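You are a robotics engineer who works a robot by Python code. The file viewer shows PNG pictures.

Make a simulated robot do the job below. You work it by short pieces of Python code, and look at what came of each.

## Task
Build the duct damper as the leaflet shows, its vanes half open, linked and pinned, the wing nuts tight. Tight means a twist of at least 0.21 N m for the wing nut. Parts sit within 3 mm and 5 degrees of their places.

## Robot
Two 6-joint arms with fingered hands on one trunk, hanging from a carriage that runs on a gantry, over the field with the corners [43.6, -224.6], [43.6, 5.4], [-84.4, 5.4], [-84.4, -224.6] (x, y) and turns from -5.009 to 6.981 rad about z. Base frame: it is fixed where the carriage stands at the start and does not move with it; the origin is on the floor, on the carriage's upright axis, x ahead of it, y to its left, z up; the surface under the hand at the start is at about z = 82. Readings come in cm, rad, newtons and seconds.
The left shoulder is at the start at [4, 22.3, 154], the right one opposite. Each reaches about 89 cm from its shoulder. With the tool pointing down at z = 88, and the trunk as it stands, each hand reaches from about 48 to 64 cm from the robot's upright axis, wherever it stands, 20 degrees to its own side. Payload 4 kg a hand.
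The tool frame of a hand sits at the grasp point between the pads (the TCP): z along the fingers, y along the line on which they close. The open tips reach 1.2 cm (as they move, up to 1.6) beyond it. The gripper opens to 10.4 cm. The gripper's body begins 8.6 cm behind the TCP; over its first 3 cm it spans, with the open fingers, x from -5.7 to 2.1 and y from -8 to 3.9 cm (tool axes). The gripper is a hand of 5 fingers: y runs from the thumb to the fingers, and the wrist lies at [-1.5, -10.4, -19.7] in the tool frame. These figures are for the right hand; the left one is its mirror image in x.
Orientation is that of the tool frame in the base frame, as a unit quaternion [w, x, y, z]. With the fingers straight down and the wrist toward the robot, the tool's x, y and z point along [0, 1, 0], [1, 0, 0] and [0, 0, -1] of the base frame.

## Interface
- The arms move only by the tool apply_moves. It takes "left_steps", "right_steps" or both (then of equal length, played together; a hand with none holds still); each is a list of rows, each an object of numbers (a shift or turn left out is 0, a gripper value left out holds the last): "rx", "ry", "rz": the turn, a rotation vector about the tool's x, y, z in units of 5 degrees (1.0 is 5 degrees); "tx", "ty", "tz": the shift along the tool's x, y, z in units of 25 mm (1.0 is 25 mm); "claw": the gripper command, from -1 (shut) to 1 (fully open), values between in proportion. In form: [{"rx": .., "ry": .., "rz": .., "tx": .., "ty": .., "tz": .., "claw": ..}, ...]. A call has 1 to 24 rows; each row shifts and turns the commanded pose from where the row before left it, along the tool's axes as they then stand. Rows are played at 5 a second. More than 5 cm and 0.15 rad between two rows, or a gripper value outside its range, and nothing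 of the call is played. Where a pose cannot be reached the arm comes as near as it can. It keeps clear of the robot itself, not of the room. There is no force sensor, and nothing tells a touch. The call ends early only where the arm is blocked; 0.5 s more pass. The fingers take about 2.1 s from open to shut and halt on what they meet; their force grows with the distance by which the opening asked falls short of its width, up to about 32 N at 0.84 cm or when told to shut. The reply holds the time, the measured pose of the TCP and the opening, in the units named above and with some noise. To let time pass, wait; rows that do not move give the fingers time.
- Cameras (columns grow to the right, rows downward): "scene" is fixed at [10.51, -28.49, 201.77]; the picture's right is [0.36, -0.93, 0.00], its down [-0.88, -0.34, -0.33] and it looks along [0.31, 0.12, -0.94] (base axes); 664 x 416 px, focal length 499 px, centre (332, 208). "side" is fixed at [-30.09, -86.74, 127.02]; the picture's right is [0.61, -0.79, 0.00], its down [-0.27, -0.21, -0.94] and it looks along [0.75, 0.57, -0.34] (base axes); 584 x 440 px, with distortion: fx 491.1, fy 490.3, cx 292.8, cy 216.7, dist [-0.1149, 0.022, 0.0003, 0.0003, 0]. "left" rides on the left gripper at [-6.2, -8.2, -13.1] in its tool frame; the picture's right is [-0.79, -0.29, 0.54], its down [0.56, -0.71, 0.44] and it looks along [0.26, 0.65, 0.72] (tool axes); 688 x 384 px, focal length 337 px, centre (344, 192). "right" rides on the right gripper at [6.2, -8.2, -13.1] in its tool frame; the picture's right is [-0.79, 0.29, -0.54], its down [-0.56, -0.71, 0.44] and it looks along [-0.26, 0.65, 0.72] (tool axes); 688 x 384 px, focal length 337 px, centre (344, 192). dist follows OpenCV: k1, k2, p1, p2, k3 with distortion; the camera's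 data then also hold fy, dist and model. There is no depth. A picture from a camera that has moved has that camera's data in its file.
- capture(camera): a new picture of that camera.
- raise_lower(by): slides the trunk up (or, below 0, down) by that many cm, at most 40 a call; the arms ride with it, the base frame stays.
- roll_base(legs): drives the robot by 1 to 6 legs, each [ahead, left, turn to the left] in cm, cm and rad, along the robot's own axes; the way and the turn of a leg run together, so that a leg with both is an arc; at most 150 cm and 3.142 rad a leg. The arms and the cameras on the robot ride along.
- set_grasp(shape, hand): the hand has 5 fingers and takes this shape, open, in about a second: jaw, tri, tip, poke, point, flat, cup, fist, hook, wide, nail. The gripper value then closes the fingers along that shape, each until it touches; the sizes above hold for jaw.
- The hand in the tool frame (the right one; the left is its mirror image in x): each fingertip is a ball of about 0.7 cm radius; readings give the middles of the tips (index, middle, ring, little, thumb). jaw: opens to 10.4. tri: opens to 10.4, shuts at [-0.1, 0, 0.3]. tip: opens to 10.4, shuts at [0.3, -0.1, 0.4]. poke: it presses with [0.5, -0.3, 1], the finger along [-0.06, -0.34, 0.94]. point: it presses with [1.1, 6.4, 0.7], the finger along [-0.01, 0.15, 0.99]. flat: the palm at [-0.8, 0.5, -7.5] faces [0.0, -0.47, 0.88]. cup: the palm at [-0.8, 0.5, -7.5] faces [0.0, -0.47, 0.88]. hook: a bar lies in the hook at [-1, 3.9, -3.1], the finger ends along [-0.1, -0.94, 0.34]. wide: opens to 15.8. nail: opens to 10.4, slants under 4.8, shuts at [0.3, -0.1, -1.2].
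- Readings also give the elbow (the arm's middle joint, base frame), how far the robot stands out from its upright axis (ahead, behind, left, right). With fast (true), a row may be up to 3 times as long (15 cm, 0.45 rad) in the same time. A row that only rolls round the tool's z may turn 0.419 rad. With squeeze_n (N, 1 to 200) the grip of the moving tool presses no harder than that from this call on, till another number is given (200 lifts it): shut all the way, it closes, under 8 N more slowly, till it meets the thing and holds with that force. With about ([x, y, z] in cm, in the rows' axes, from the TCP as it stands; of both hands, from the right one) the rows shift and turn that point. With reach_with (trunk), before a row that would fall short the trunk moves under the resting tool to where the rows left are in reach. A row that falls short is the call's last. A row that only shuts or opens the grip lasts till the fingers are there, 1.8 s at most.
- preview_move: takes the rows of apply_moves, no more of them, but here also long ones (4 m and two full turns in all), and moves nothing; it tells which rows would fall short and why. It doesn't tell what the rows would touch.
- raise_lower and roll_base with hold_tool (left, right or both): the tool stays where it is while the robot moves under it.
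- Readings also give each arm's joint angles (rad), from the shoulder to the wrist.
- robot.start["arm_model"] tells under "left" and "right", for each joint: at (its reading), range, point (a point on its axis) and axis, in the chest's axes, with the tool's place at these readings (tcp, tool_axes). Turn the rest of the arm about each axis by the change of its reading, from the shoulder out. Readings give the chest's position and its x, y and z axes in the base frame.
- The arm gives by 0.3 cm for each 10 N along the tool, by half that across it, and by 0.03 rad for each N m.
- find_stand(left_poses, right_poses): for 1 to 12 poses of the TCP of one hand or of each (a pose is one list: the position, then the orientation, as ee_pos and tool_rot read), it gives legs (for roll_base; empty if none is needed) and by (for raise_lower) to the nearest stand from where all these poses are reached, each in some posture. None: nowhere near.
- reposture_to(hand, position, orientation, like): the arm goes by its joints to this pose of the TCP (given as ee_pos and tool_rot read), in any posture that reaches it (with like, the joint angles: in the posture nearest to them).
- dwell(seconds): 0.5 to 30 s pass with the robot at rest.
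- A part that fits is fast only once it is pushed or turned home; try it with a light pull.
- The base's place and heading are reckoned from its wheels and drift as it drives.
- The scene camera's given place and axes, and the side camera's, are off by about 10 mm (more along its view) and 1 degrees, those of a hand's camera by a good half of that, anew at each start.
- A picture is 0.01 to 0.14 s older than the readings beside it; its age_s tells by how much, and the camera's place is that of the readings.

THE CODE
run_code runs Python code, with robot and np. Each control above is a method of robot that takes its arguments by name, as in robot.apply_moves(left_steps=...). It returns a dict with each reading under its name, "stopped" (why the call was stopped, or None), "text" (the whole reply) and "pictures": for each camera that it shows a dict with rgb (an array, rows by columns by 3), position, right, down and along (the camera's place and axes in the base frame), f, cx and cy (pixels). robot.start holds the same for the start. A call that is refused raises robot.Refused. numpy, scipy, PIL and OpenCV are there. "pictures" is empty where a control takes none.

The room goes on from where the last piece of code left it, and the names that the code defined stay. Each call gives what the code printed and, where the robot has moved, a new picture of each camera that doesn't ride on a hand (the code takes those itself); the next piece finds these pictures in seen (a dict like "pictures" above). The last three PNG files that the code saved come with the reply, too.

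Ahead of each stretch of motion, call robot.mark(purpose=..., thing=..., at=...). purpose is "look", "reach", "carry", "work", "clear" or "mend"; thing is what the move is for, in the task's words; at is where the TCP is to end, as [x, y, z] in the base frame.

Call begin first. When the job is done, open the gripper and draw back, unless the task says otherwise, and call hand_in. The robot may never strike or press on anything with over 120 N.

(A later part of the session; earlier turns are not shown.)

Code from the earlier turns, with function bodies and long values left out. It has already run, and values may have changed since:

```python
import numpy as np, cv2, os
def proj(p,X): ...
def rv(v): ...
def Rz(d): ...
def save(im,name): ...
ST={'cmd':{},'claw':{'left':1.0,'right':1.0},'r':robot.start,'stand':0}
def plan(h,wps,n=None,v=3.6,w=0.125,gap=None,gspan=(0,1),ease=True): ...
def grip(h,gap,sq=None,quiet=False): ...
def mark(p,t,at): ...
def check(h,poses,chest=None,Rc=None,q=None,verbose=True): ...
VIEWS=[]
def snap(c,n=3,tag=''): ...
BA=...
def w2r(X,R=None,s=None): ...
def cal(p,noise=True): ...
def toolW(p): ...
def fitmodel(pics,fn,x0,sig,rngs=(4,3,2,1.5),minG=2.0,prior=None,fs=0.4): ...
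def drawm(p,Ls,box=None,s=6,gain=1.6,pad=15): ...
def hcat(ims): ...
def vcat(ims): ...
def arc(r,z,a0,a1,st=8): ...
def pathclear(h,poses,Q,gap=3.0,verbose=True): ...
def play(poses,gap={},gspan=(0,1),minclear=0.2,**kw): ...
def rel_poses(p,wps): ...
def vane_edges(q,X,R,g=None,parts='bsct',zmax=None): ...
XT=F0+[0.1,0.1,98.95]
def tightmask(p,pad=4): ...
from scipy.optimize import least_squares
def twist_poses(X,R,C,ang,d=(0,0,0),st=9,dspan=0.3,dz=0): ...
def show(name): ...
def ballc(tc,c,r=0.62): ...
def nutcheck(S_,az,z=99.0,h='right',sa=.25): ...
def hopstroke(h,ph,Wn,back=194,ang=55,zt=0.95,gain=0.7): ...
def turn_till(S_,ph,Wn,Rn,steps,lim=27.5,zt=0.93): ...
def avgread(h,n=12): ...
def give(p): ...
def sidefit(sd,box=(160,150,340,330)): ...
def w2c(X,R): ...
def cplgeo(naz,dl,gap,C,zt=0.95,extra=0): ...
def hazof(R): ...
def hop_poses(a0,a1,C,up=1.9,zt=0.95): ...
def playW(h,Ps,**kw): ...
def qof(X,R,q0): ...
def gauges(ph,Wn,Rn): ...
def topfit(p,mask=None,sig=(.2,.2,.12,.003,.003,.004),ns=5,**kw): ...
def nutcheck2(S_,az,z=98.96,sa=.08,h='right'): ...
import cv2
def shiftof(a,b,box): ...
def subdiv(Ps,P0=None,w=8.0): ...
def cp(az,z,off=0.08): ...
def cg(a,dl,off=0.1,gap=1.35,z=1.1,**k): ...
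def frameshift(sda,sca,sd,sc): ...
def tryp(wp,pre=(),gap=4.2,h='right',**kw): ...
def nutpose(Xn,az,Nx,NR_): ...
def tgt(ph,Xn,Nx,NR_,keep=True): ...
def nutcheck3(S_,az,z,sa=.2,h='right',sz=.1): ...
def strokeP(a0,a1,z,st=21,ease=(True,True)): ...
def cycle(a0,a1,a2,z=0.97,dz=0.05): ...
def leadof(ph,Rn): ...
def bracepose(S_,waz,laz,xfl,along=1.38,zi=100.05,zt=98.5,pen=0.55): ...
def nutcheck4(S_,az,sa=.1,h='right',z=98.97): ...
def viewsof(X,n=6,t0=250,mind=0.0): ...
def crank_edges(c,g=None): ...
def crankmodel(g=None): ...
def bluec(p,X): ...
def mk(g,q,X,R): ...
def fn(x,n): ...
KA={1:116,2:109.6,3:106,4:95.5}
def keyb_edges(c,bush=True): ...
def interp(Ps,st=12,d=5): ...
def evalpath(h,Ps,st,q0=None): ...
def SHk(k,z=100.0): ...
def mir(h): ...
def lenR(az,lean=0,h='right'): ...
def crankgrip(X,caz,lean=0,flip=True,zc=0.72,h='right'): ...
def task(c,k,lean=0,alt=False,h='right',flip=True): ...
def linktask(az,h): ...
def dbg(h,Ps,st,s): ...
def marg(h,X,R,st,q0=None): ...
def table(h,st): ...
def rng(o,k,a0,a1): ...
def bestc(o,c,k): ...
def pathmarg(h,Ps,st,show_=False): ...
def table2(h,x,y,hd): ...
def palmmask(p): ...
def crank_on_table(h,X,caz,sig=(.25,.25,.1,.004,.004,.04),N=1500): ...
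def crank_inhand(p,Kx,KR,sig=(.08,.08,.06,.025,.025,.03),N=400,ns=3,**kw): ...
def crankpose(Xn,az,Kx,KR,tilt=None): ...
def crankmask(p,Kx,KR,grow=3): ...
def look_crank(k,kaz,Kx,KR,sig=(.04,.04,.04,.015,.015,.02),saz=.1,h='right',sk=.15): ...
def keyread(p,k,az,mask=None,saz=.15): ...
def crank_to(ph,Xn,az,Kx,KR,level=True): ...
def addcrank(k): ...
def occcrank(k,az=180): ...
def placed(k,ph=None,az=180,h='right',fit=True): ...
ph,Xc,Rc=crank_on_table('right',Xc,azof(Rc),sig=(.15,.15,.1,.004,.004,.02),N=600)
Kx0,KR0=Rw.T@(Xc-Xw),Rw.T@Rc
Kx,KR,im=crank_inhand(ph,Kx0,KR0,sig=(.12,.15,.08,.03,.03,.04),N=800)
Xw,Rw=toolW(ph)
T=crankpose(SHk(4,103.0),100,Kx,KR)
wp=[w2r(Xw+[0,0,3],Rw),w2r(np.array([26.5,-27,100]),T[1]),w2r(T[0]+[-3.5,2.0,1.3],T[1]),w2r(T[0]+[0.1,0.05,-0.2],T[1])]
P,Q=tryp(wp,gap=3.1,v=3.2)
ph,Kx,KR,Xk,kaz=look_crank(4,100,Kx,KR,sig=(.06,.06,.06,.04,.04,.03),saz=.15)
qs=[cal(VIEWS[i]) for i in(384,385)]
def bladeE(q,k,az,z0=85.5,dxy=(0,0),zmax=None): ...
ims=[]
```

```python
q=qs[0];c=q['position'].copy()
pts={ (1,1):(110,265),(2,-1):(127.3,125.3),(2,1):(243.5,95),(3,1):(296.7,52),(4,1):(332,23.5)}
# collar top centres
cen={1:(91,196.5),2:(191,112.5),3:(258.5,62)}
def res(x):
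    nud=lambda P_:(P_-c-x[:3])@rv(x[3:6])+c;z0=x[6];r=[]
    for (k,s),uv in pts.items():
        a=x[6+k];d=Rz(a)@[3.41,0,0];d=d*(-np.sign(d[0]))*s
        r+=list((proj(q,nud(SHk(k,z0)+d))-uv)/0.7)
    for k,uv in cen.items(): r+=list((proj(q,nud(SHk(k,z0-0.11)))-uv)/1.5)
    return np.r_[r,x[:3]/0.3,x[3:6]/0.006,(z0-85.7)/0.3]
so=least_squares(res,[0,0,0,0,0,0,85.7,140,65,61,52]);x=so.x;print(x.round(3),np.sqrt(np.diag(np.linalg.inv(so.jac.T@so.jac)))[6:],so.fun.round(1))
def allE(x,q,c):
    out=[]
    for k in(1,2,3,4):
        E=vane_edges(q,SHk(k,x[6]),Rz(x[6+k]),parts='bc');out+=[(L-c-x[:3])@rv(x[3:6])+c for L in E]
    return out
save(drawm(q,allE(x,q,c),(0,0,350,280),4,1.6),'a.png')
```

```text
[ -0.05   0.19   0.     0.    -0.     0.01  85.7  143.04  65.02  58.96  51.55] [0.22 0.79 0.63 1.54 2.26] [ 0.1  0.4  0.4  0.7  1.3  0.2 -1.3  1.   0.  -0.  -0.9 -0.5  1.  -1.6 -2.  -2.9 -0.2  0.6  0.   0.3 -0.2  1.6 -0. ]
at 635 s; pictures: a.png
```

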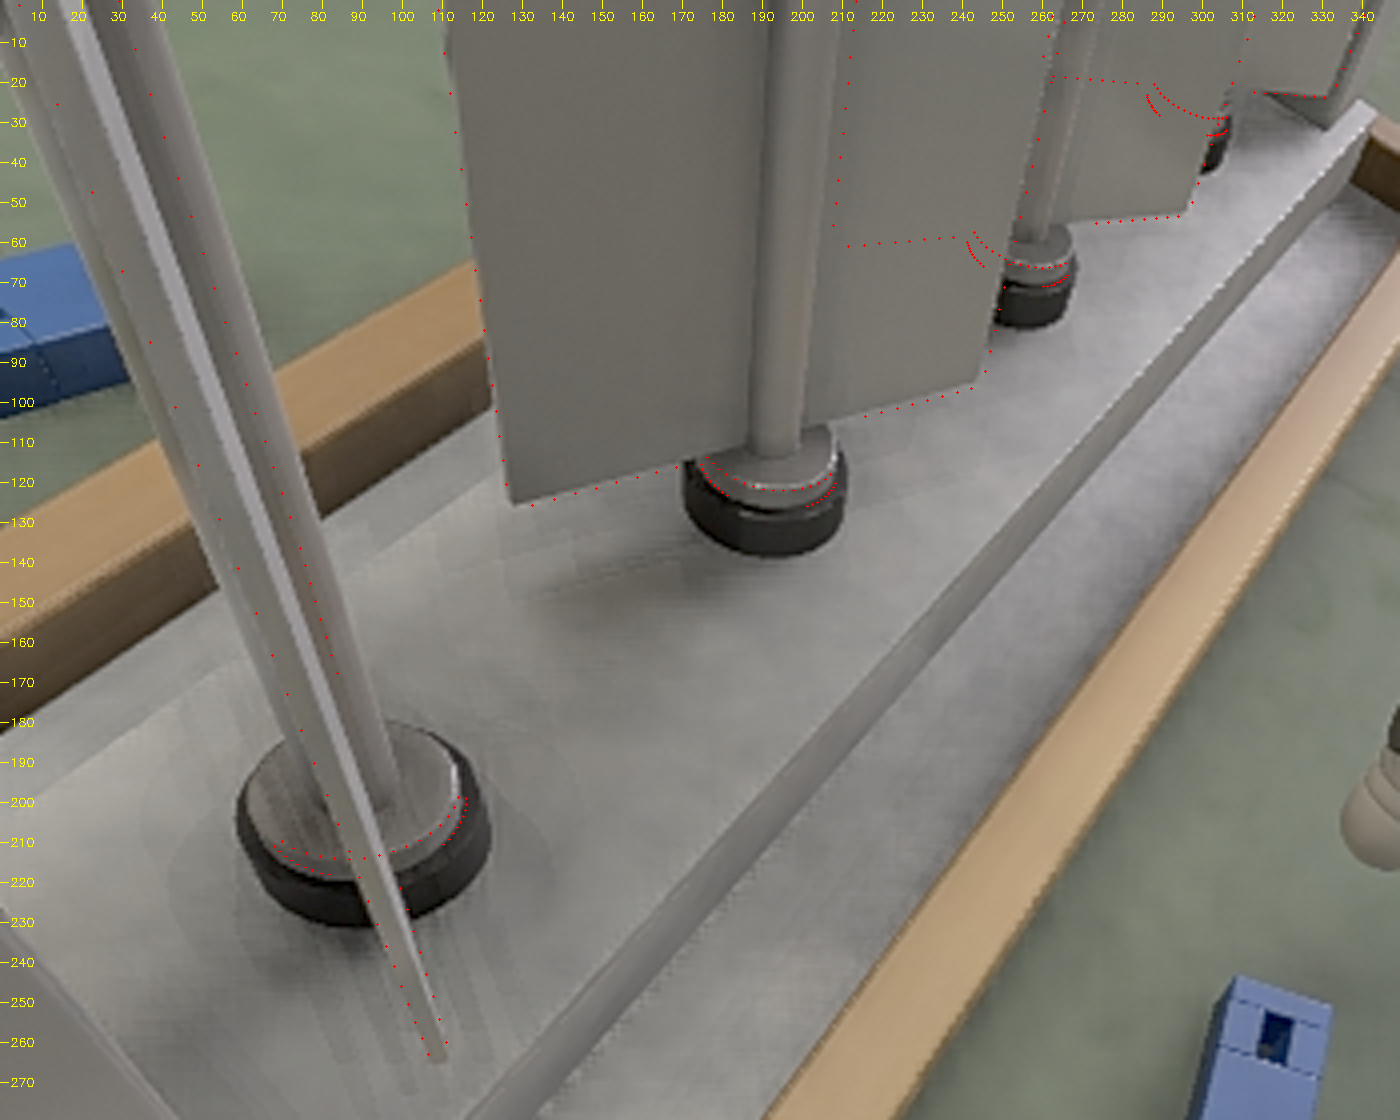

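```python
KA[2]=110.0;KA[3]=104.5;KA[4]=96.5;Xkey=Xk.copy()
T=crank_to(ph,Xkey+[0,0,1.55],96.5,Kx,KR)
Ps=rel_poses(ph,[(T[0]+[0,0,0.7],T[1]),(T[0]+[0,0,0.2],T[1]),T])
play({'right':Ps},minclear=-5)
ph,Kx,KR,Xk,kaz=look_crank(4,96.5,Kx,KR,saz=.02,sk=.08)
```

```text
right t=635.8 pos [ 34.93 -35.62 102.71] err [-0.49 -0.24  0.02] rot err(deg) [ 0.65 -0.06 -0.88] gap 3.08 
crank moved [ 0.04 -0.    0.  ] [-0.38  0.52  0.97] sd [0.01 0.02 0.03] [0.37 0.3  0.23] q 0.87 [11. 11.]
tips in crank frame [array([-1.13, -0.09,  0.88]), array([ 3.46, -0.12,  0.88])]
cam nudge [-0.    0.21 -0.13] [ 0.04 -0.09  0.21] sd [0.07 0.07 0.07] rms 0.30 q 0.62 [10.4 10.4 10.4 10.4 10.4]
key moved [-0.02 -0.04  0.03] [0.   0.01 0.07] sd [0.01 0.04 0.07] [0.17 0.17 1.14] q 1.00 [12. 12. 12. 12.]
key [-0.02 -0.04 -0.02] az 96.6 | slot - key [-0.01 -0.01  1.47] axis [-0. -0.  1.] crank az 95.4 diff -1.2
at 636 s; pictures: scene, side, a.png, b.png
```

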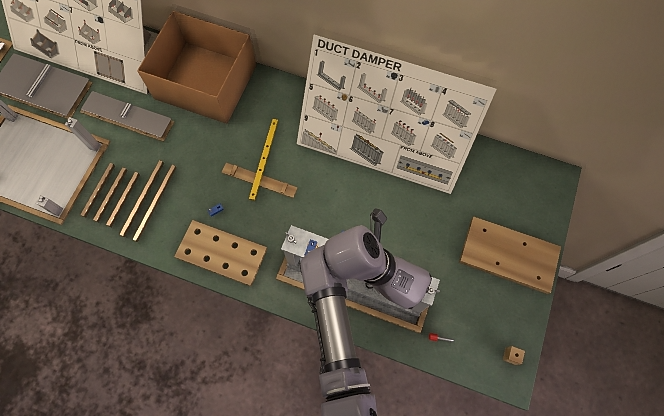

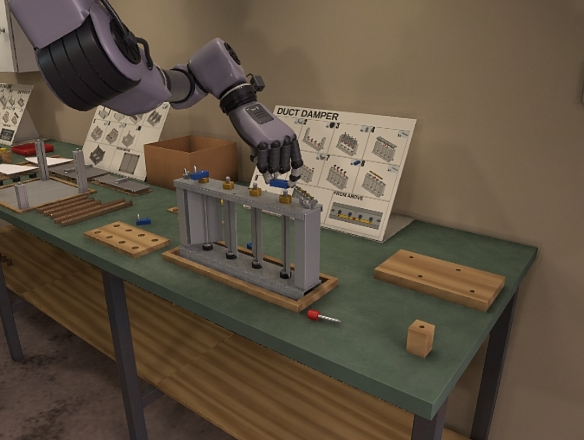

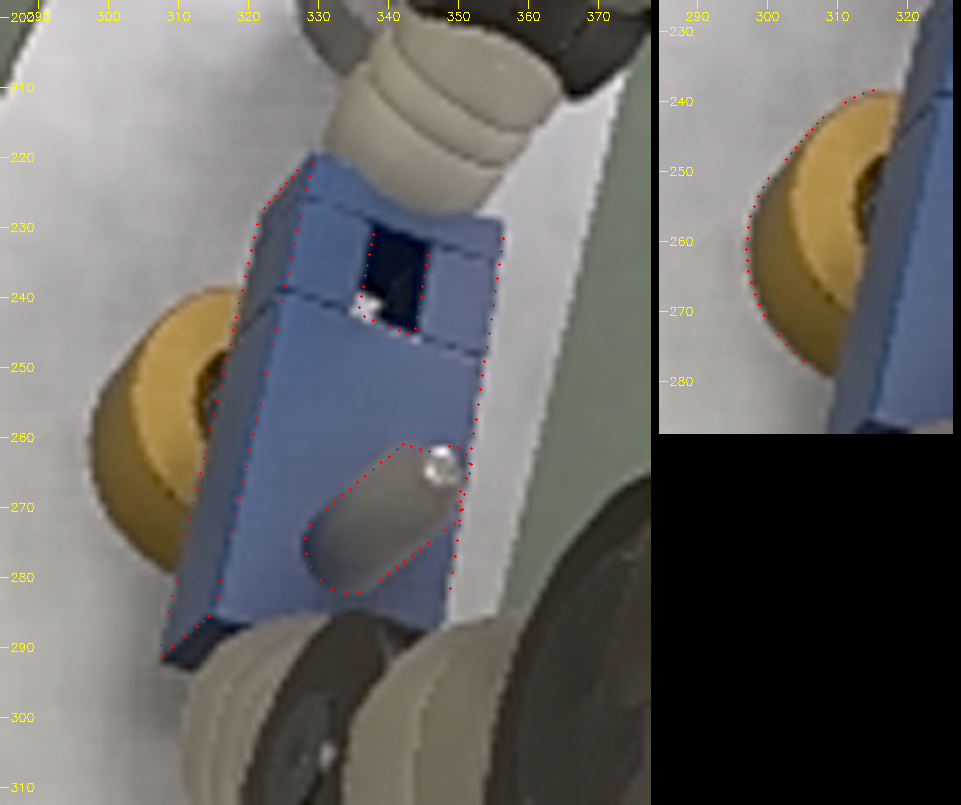

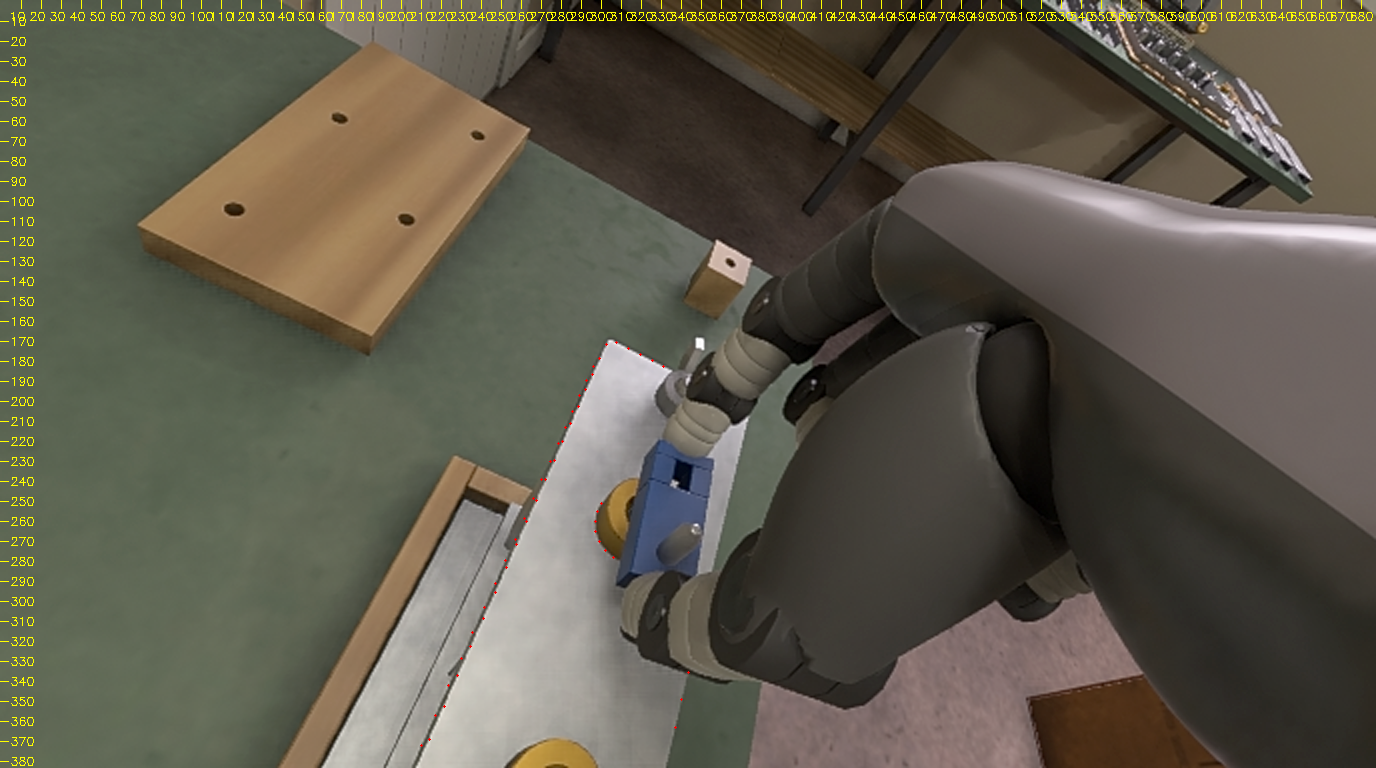

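```python
X,R=ST['cmd']['right']
play({'right':[(X-[0,0,.3],R),(X-[0,0,.6],R),(X-[0,0,.85],R)]},minclear=-5)
ph,Kx,KR,Xk,kaz=look_crank(4,96.5,Kx,KR,saz=.02,sk=.08)
```

```text
right clearance 0.96 row 2 sphere 4 S4
right t=636.7 pos [ 34.96 -35.65 101.9 ] err [-0.46 -0.27  0.06] rot err(deg) [ 0.64 -0.06 -0.77] gap 3.08 
crank moved [ 0.  0. -0.] [ 0.1  -0.15  0.1 ] sd [0.01 0.02 0.03] [0.36 0.31 0.23] q 0.90 [11. 11.]
tips in crank frame [array([-1.12, -0.09,  0.88]), array([ 3.47, -0.11,  0.87])]
cam nudge [-0.02  0.14 -0.07] [ 0.08 -0.08  0.24] sd [0.06 0.11 0.07] rms 0.27 q 0.59 [9.7 9.7 9.7 9.7 9.7]
key moved [-0.03 -0.06  0.04] [0.   0.01 0.08] sd [0.02 0.04 0.07] [0.17 0.17 1.14] q 1.00 [12. 12. 12. 12.]
key [-0.03 -0.06 -0.01] az 96.6 | slot - key [ 0.02 -0.04  0.61] axis [ 0. -0.  1.] crank az 95.3 diff -1.3
at 637 s; pictures: scene, side, a.png, b.png
```

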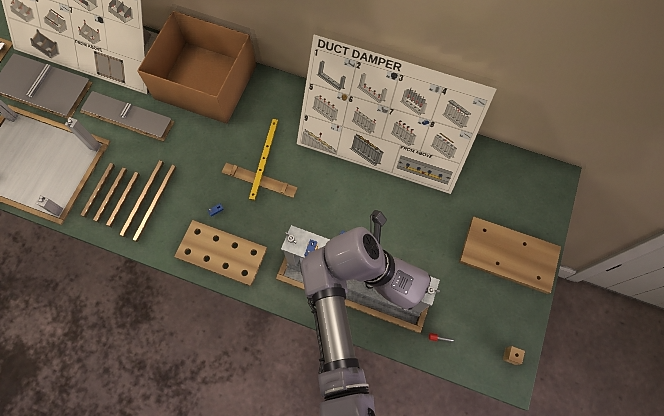

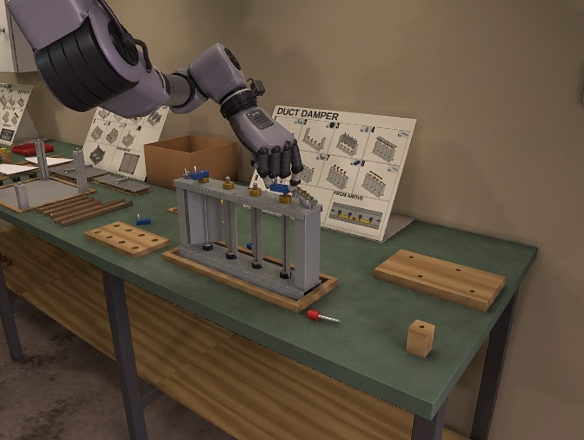

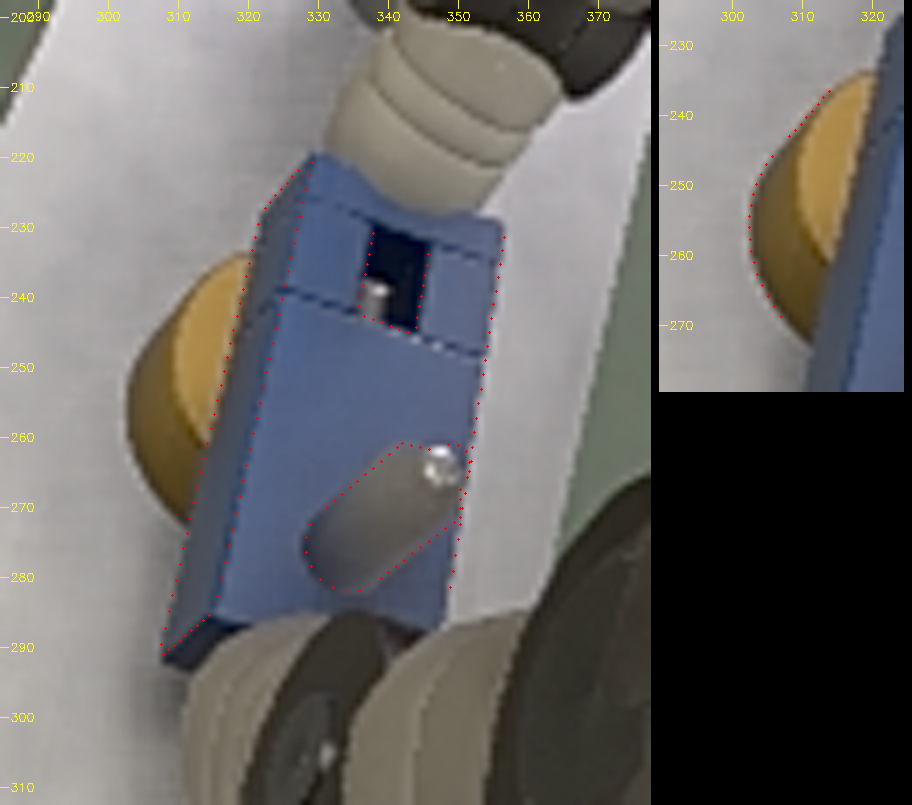

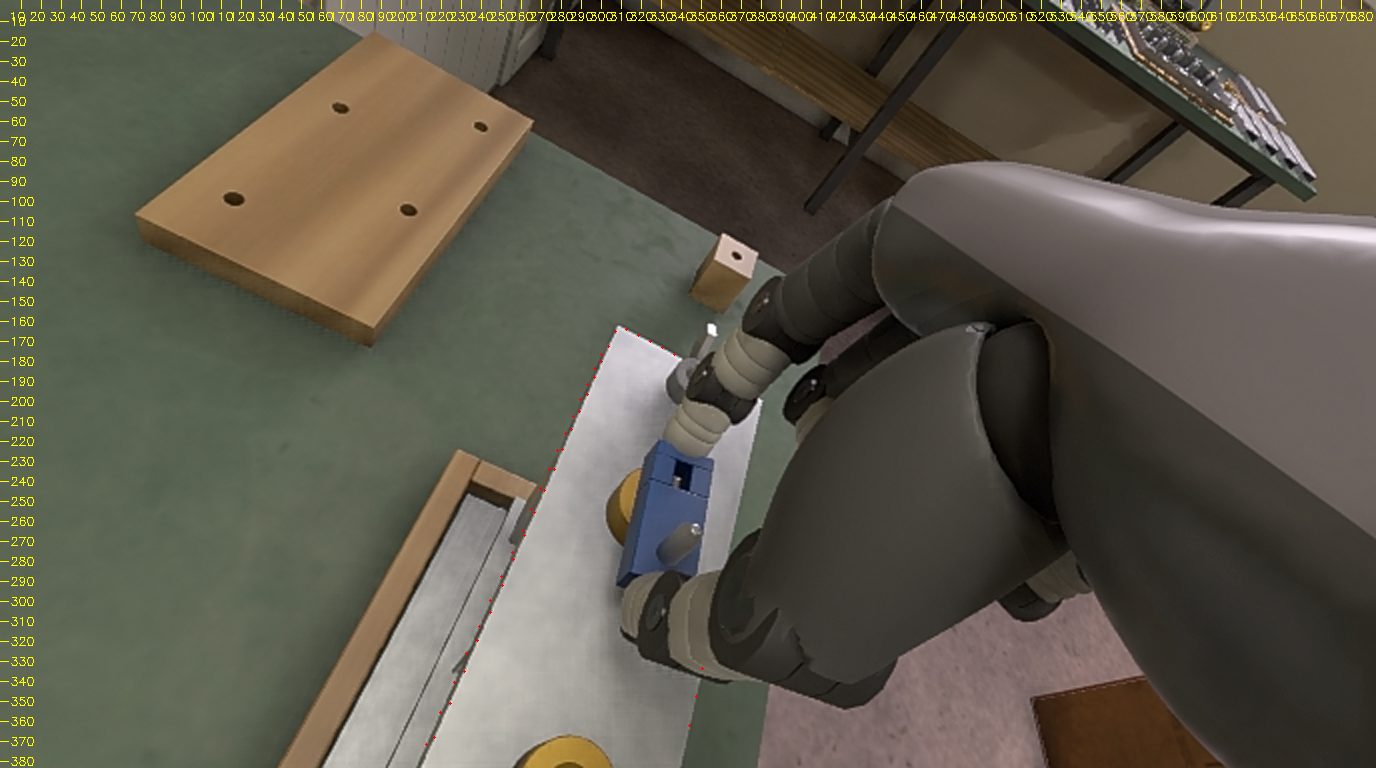

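```python
X,R=ST['cmd']['right'];X1=X-[0,0,.48];C=X1+R@Kx
Ps=[(X-[0,0,.3],R),(X1,R)]+twist_poses(X1,R,C,90.0,st=8)
Q,E=check('right',Ps);pathclear('right',Ps,Q,3.1)
mark('work','blue crank 2',Ps[-1][0])
play({'right':Ps},minclear=-5)
ph,Kx,KR,Xk,kaz=look_crank(4,0,Kx,KR,sig=(.06,.06,.05,.03,.03,.05),saz=.02,sk=.08)
```

```text
right max err 0.02 margins [0.63 0.8  0.85 2.64 0.31 0.8 ] min|q5| 0.58 max dq 0.13 end [-0.52  0.81  0.    1.63  0.19 -0.58  1.17]
right clearance 0.85 row 1 sphere 4 B4
right clearance 0.84 row 1 sphere 4 B4
right t=640.1 pos [ 34.42 -37.05 101.46] err [-0.49 -0.26  0.1 ] rot err(deg) [ 0.53 -0.5  -0.9 ] gap 3.19 
crank moved [-0.02  0.03 -0.02] [ 0.14  0.23 -0.89] sd [0.01 0.02 0.03] [0.42 0.35 0.24] q 0.84 [11.2 11.1]
tips in crank frame [array([-1.22, -0.11,  0.91]), array([3.4 , 0.  , 0.83])]
cam nudge [ 0.06  0.2  -0.05] [ 0.07  0.27 -0.05] sd [0.04 0.06 0.06] rms 0.29 q 0.86 [11. 11. 11. 11. 11.]
key moved [-0.01 -0.04  0.  ] [-0.01  0.    0.02] sd [0.04 0.02 0.07] [0.17 0.17 1.14] q 1.00 [12. 12. 12. 12.]
key [-0.01 -0.04 -0.05] az 0.0 | slot - key [ 0.   -0.01  0.24] axis [-0.01 -0.01  1.  ] crank az -174.3 diff 5.7
at 640 s; pictures: scene, side, a.png, b.png
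```

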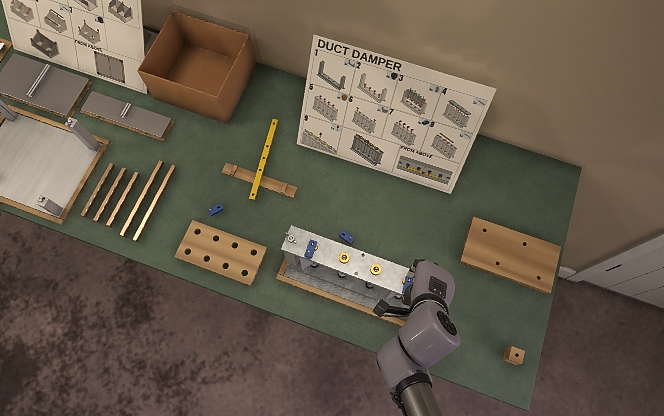

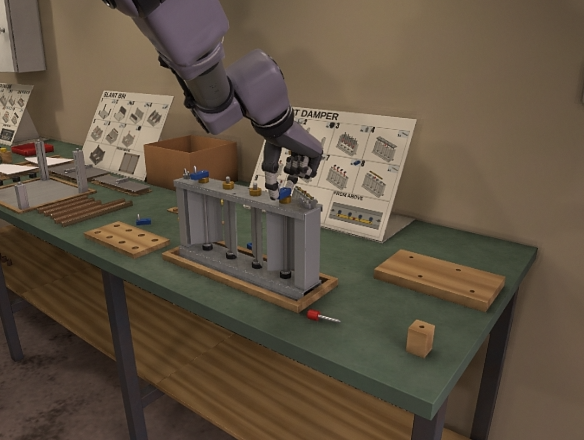

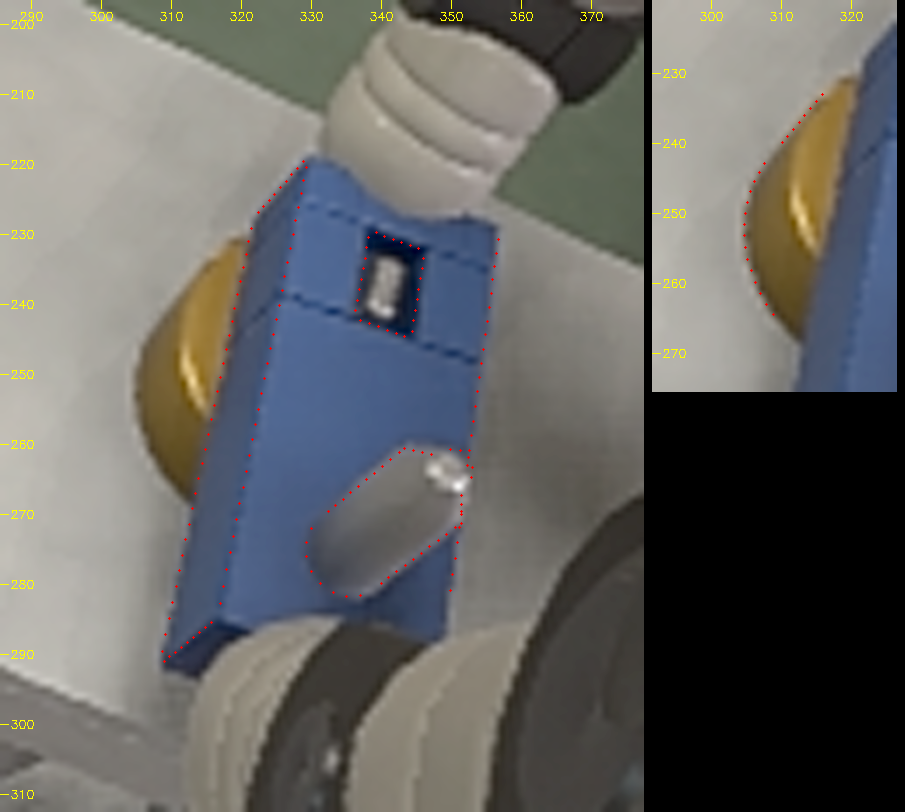

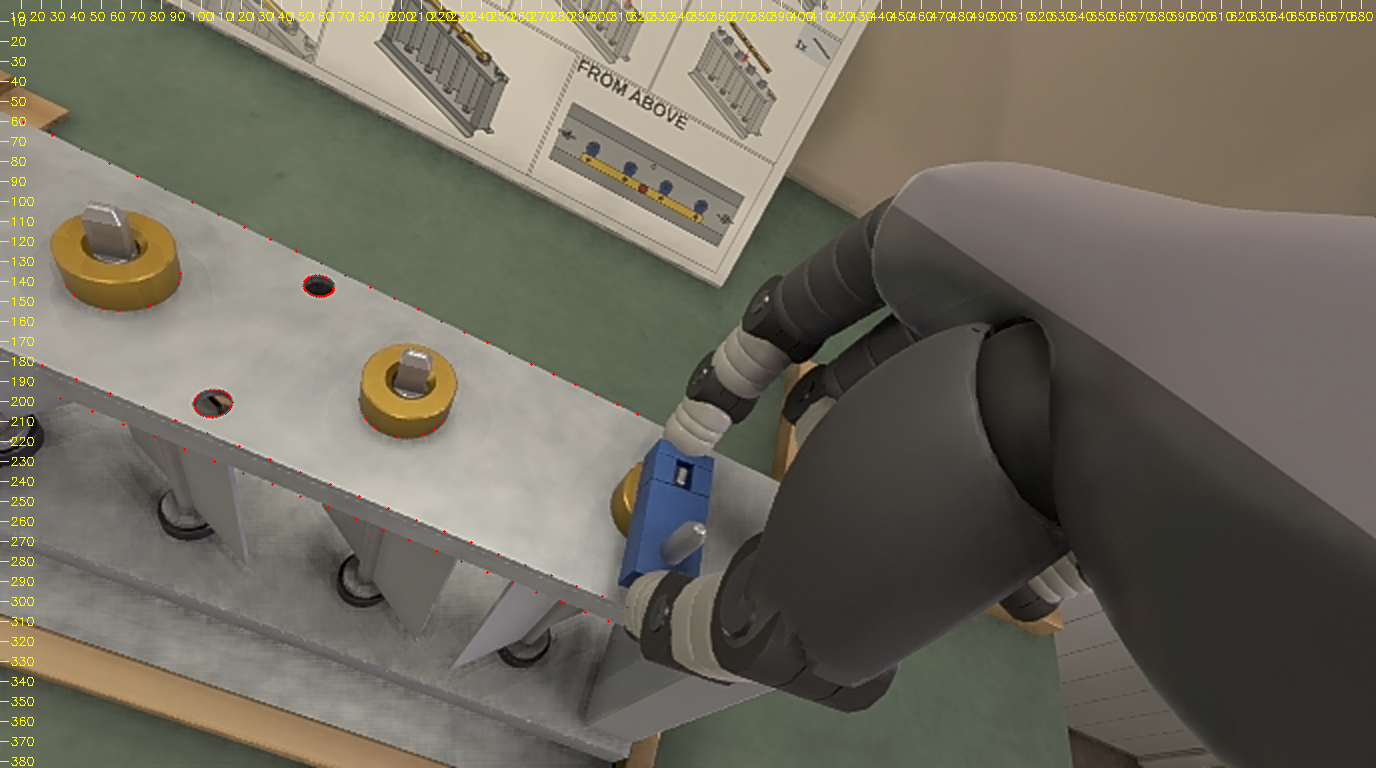

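```python
def bladefit(p,azs,z0=85.7,box=None,s=4,mask=None):
    """azs {k:az}; fit lower shift + blade angles from front-bottom edges and black bushes"""
    q=cal(p);ks=list(azs);c=q['position']
    hm=tightmask(p,3) if mask is None else mask
    # the channel hides what is under it
    m=np.zeros(hm.shape,np.uint8);P_=np.array([[XT[0]+sx*2.85,XT[1]+sy*16.7,z] for sx in(1,-1) for sy in(1,-1) for z in(98.95,97.8)])
    P_=np.vstack([np.linspace(a,b,30) for a in P_ for b in P_]);P_=P_[(P_-c)@q['along']>2]
    cv2.fillConvexPoly(m,cv2.convexHull(np.clip(proj(q,P_),-3000,3000).round().astype(np.int32)),1);hm=hm|(cv2.dilate(m,np.ones((5,5),np.uint8))>0)
    def model(x):
        E=[]
        for i,k in enumerate(ks):
            a=azs[k]+x[3+i];d=Rz(a)@[1,0,0];d=d*(-np.sign((Rz(azs[k])@[1,0,0])[0]));O=SHk(k,z0)+x[:3]
            E+=[np.linspace(O+3.41*d+[0,0,.3],O+3.41*d+[0,0,9],16),np.linspace(O+1.5*d,O+3.2*d,8)]
            v=c-O;av=np.degrees(np.arctan2(v[1],v[0]));E.append(arc(1.03,0,av-75,av+75,16)+O+[0,0,-1.2])
        return E
    x0=np.zeros(3+len(ks));E0=model(x0);keep=[]
    for L in E0:
        uv=proj(q,L).round().astype(int);ok=(uv[:,0]>2)&(uv[:,0]<685)&(uv[:,1]>2)&(uv[:,1]<381);ok[ok]=~hm[uv[ok,1],uv[ok,0]];keep.append(ok)
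    fn=lambda x,k:[L[o] for L,o in zip(model(x),keep) if o.sum()>=3]
    x,sd,e=fitmodel([q],fn,x0,[.15,.15,.15]+[5]*len(ks),rngs=(4,3,2,1.5),minG=0.8)
    print('shift',x[:3],{k:(round(azs[k]+x[3+i],1),round(sd[3+i],1)) for i,k in enumerate(ks)},'rms %.2f'%e)
    return drawm(q,fn(x,0),box,s,1.8)
save(bladefit(ph,{2:65,3:59,4:135}),'a.png')
a3,im3=keyread(ph,3,104.5);a2,im2=keyread(ph,2,110);save(hcat([im2,im3]),'b.png')
```

```text
shift [ 0.09 -0.01  0.13] {2: (np.float64(61.5), np.float64(0.6)), 3: (np.float64(59.9), np.float64(1.1)), 4: (np.float64(135.9), np.float64(0.6))} rms 0.29
key 3 [ 0.01 -0.02 -0.07] az 102.7
key 2 [ 0.04  0.03 -0.09] az 102.9
at 640 s; pictures: a.png, b.png
```

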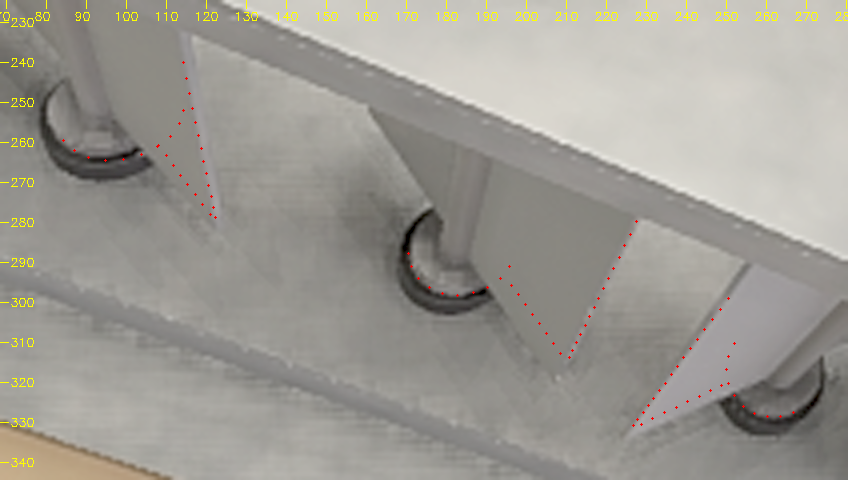

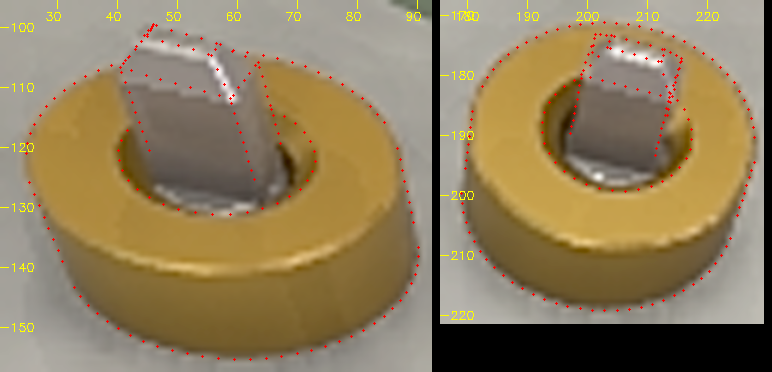

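```python
X,R=ST['cmd']['right'];C=X+R@Kx
play({'right':twist_poses(X,R,C,-6.0,st=8,dz=-0.13)},minclear=-5)
ph,Kx,KR,Xk,kaz=look_crank(4,0,Kx,KR,saz=.02,sk=.08)
```

```text
right t=640.8 pos [ 34.3  -36.77 101.26] err [-0.57 -0.09  0.03] rot err(deg) [ 0.65 -0.36 -0.83] gap 3.19 
crank moved [-0.01 -0.   -0.01] [ 0.01 -0.66 -0.29] sd [0.01 0.02 0.03] [0.39 0.32 0.22] q 0.78 [11.3 11.3]
tips in crank frame [array([-1.22, -0.1 ,  0.9 ]), array([ 3.39, -0.01,  0.82])]
cam nudge [ 0.02  0.17 -0.18] [-0.1   0.27  0.37] sd [0.04 0.06 0.05] rms 0.31 q 0.87 [11.  10.8 10.8 10.8 10.8]
key moved [-0.01 -0.05  0.01] [-0.01 -0.    0.07] sd [0.04 0.02 0.07] [0.17 0.17 1.14] q 1.00 [12. 12. 12. 12.]
key [-0.01 -0.05 -0.04] az 0.1 | slot - key [-0.01 -0.03  0.14] axis [-0.01  0.    1.  ] crank az -179.4 diff 0.5
at 641 s; pictures: scene, side, a.png, b.png
```

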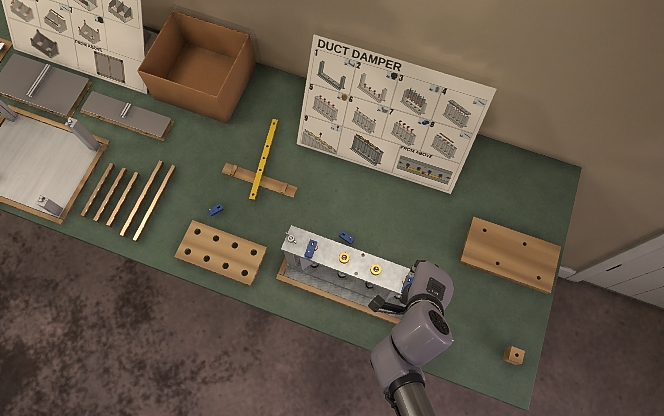

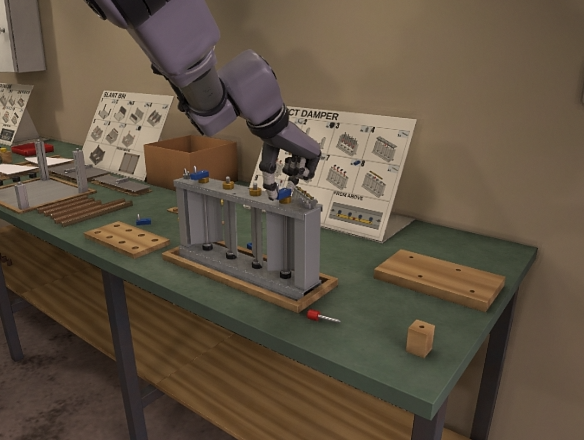

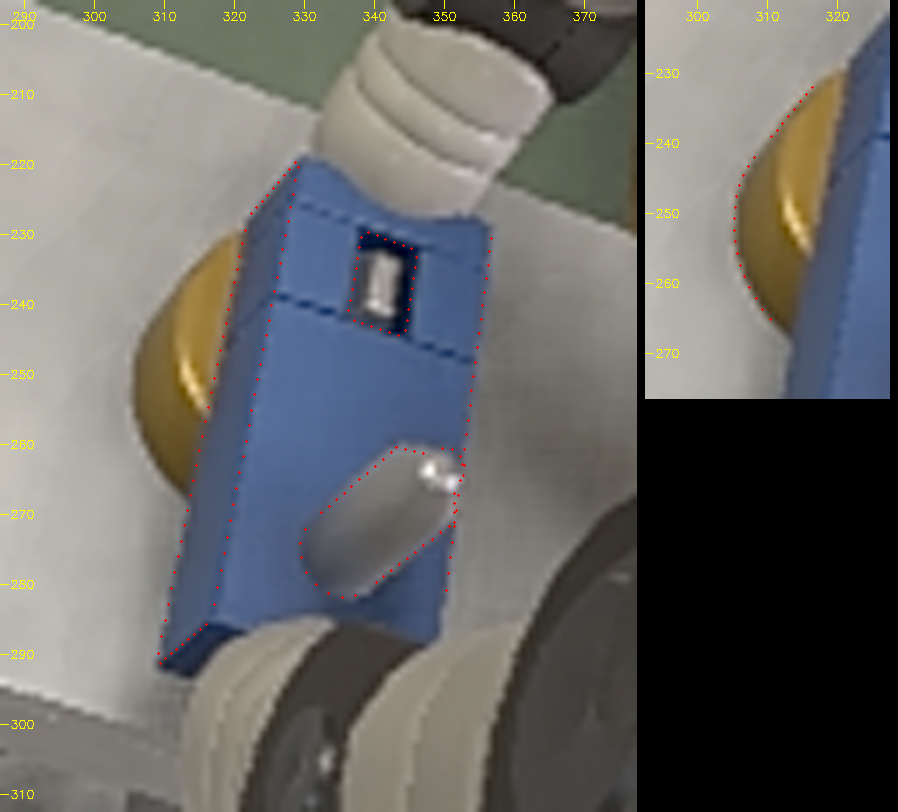

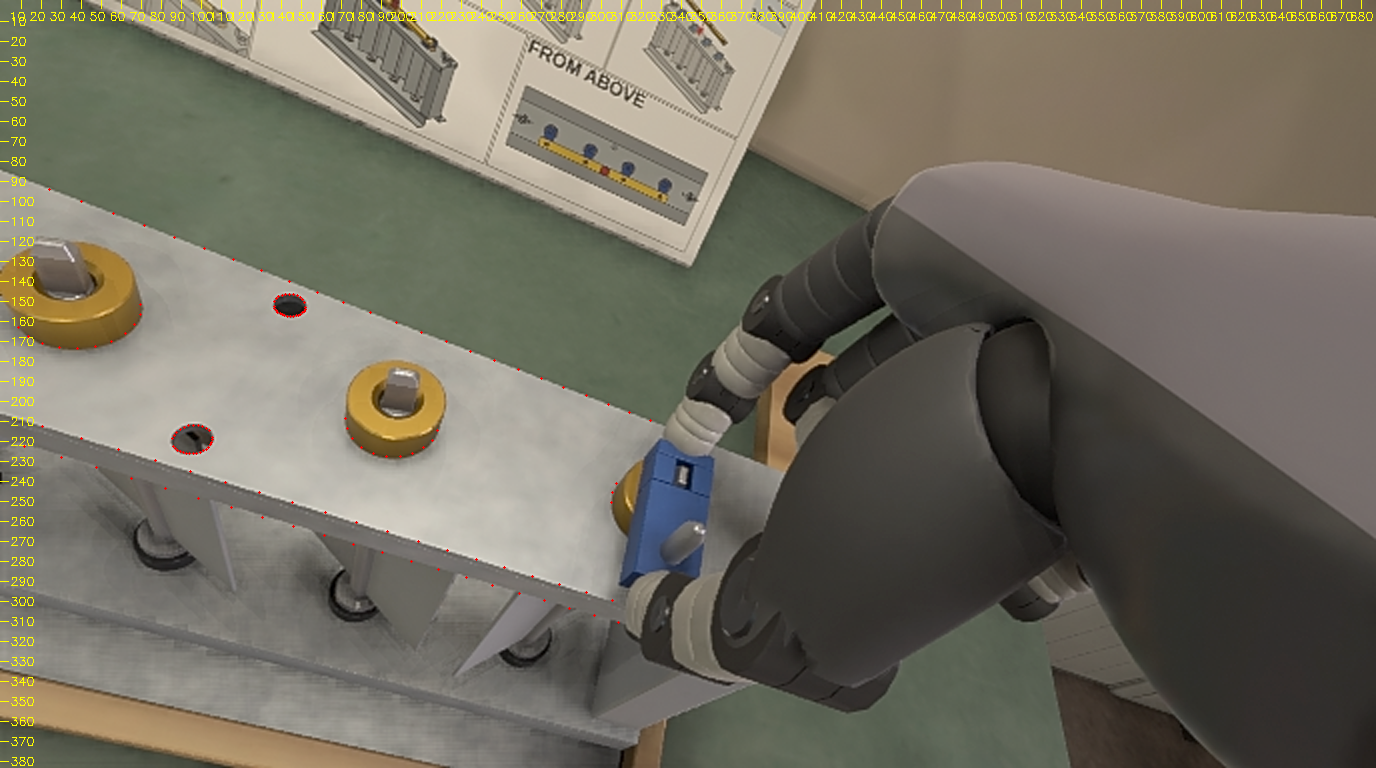

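```python
X,R=ST['cmd']['right'];mark('clear','blue crank 2',X+[0,0,4])
grip('right',4.8,8)
play({'right':plan('right',[(X+[0,0,4.2],R)],v=2.0)},minclear=-5)
addcrank(4);occcrank(4)
ph,Xc4,Rc4=placed(4)
save(bladefit(ph,{2:63,3:59,4:135}),'c.png')
```

```text
right t=642.2 pos [ 34.32 -36.8  101.28] err [-0.55 -0.12  0.05] rot err(deg) [ 0.48 -0.35 -0.75] gap 4.73 
tips [[0.73, 3.01, 0.42], [-0.96, -0.48, -4.81], [-2.6, -0.71, -5.71], [-4.24, -0.98, -6.29], [0.03, -3.2, 0.25]]
right t=643.5 pos [ 34.41 -36.92 105.39] err [-0.46 -0.24 -0.04] rot err(deg) [ 0.48 -0.35 -0.75] gap 4.74 
cam nudge [ 0.03  0.23 -0.12] [0.04 0.31 0.25] sd [0.06 0.07 0.05] rms 0.31 q 0.83 [9.9 9.9 9.9 9.9 9.9]
crank moved [-0.11 -0.04  0.03] [ 0.44 -2.95 -0.14] sd [0.02 0.01 0.05] [0.42 0.45 0.23] q 0.82 [10.7 10.7 10.7 10.7]
crank 4 [-0.08 -0.04  0.08] az 179.8 axis [-0.05 -0.01  1.  ] pin [-2.31 -0.06  2.47]
shift [-0.05 -0.16 -0.03] {2: (np.float64(61.0), np.float64(0.6)), 3: (np.float64(53.6), np.float64(0.8)), 4: (np.float64(133.1), np.float64(0.6))} rms 0.37
at 643 s; pictures: scene, side, b.png, a.png, c.png
```

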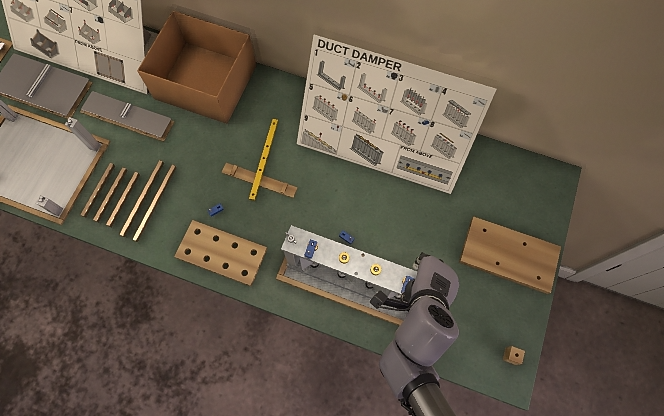

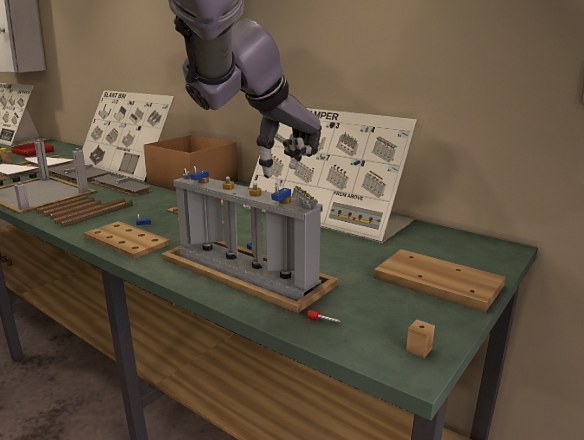

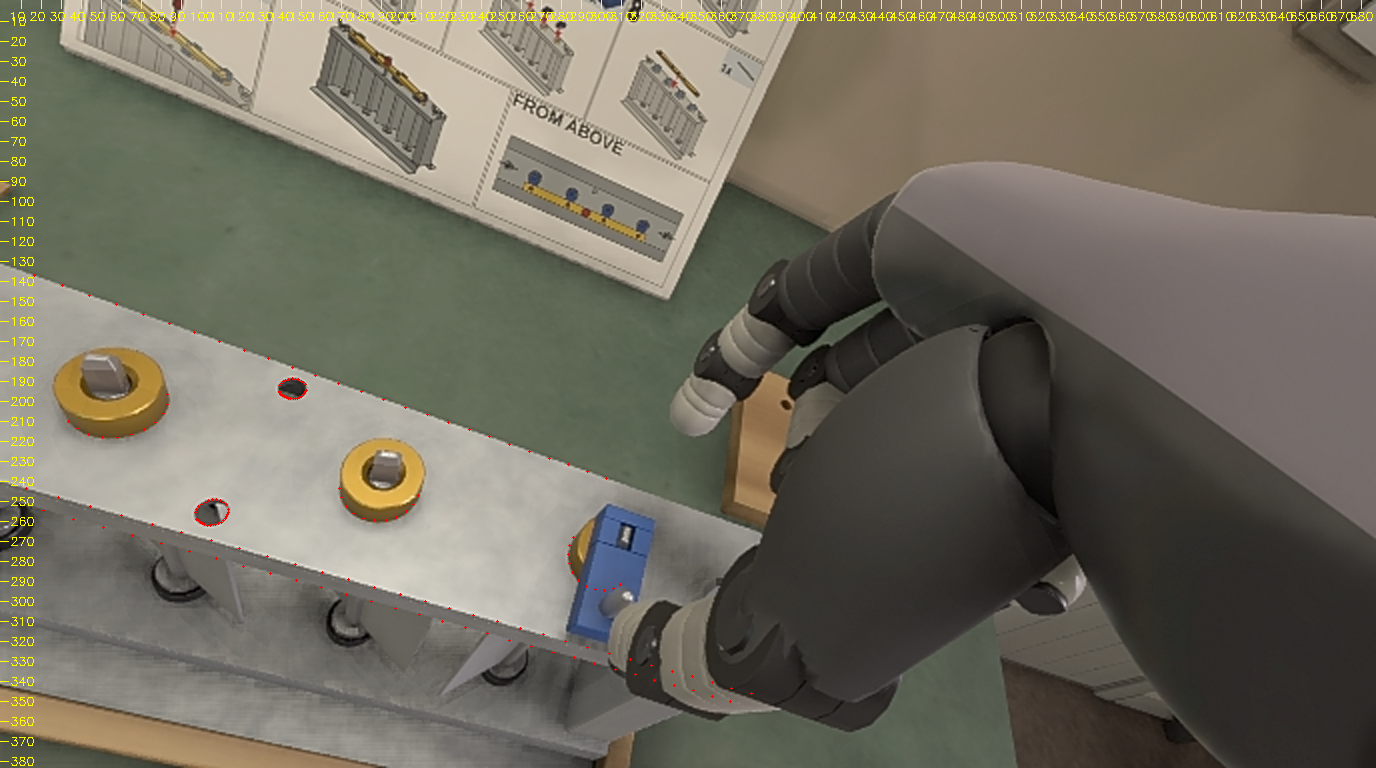

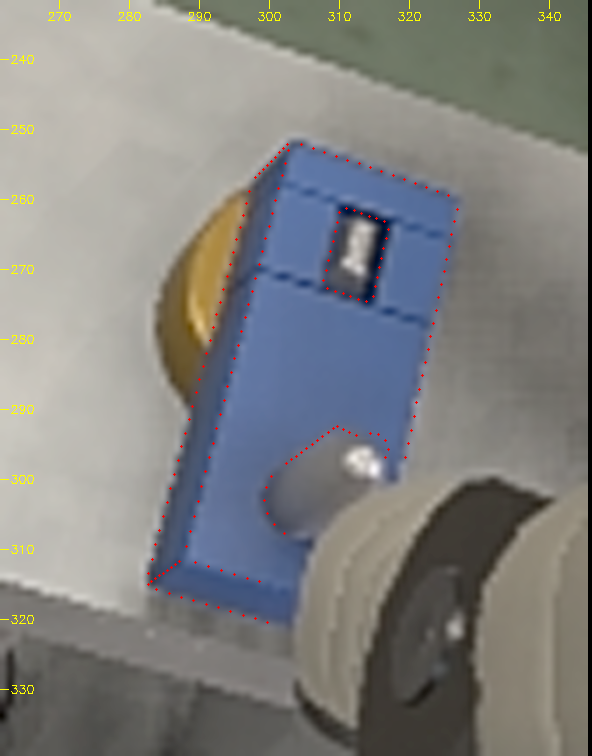

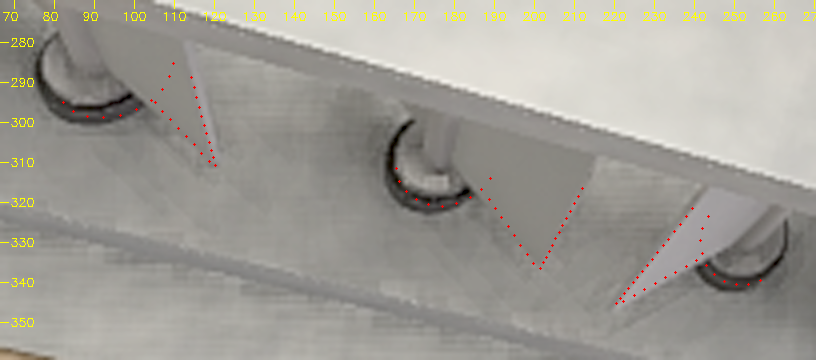

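```python
def viewsY(X,t0=200,n=8):
    out=[]
    for p in VIEWS:
        if p['cam'] not in('left','right') or p['t']<t0: continue
        q=cal(p);v=np.array(X)-q['position']
        if v@q['along']<5: continue
        u=proj(q,np.array(X,float))
        if not(20<u[0]<668 and 20<u[1]<364): continue
        pa=p['rgb'][int(u[1])-10:int(u[1])+10,int(u[0])-10:int(u[0])+10].astype(int);ye=((pa[...,0]-pa[...,2])>90).sum()
        if ye>40: out.append((np.linalg.norm(v),p['id'],p['cam'],round(p['t']),p['id'] in BA['view'],(v/np.linalg.norm(v)).round(2)))
    out.sort(key=lambda r:r[0]);sel=[]
    for o in out:
        if all(o[5]@s[5]<np.cos(np.radians(8)) for s in sel): sel.append(o)
    return sel[:n]
S=viewsY([55,6.8,83.3],t0=0,n=12)
for s in S: print(s)
ims=[]
for s in S[:6]:
    q=cal(VIEWS[s[1]]);ims.append(drawm(q,[np.linspace([67.5,8.5,83.0],[46.8,5.57,83.5],7)],None,3,1.2,25))
save(hcat(ims[:3]),'a.png');save(hcat(ims[3:]),'b.png')
```

```text
(np.float64(14.805437939374709), 17, 'left', 16, False, array([ 0.33, -0.15, -0.93]))
(np.float64(18.561555438316166), 15, 'left', 14, True, array([ 0.35, -0.33, -0.87]))
(np.float64(21.19751097628498), 12, 'left', 12, True, array([ 0.51, -0.41, -0.75]))
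(np.float64(21.760109397848495), 217, 'right', 374, False, array([ 0.01,  0.78, -0.62]))
(np.float64(25.944026546963688), 76, 'left', 102, True, array([ 0.68,  0.5 , -0.54]))
(np.float64(30.21614538506974), 7, 'left', 10, True, array([ 0.42, -0.36, -0.83]))
(np.float64(35.23763175939528), 177, 'right', 305, True, array([ 0.31,  0.83, -0.46]))
(np.float64(40.38559050516794), 188, 'right', 328, True, array([ 0.34,  0.86, -0.37]))
(np.float64(44.708780208292815), 382, 'right', 623, True, array([ 0.63,  0.35, -0.69]))
(np.float64(48.20814065887658), 328, 'right', 522, True, array([ 0.57,  0.51, -0.64]))
(np.float64(49.765073135753205), 381, 'right', 619, True, array([ 0.41,  0.67, -0.62]))
(np.float64(56.885318886474465), 19, 'right', 21, True, array([ 0.72,  0.13, -0.68]))
at 643 s; pictures: none, as the robot has not moved
```

```python
print([i.shape for i in ims]);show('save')
save(ims[0],'l1.png');save(ims[1],'l2.png');save(ims[3],'l3.png')
```

```text
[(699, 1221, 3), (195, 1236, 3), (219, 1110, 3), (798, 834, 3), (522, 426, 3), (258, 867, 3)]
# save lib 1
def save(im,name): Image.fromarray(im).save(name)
at 643 s; pictures: l1.png, l2.png, l3.png
```

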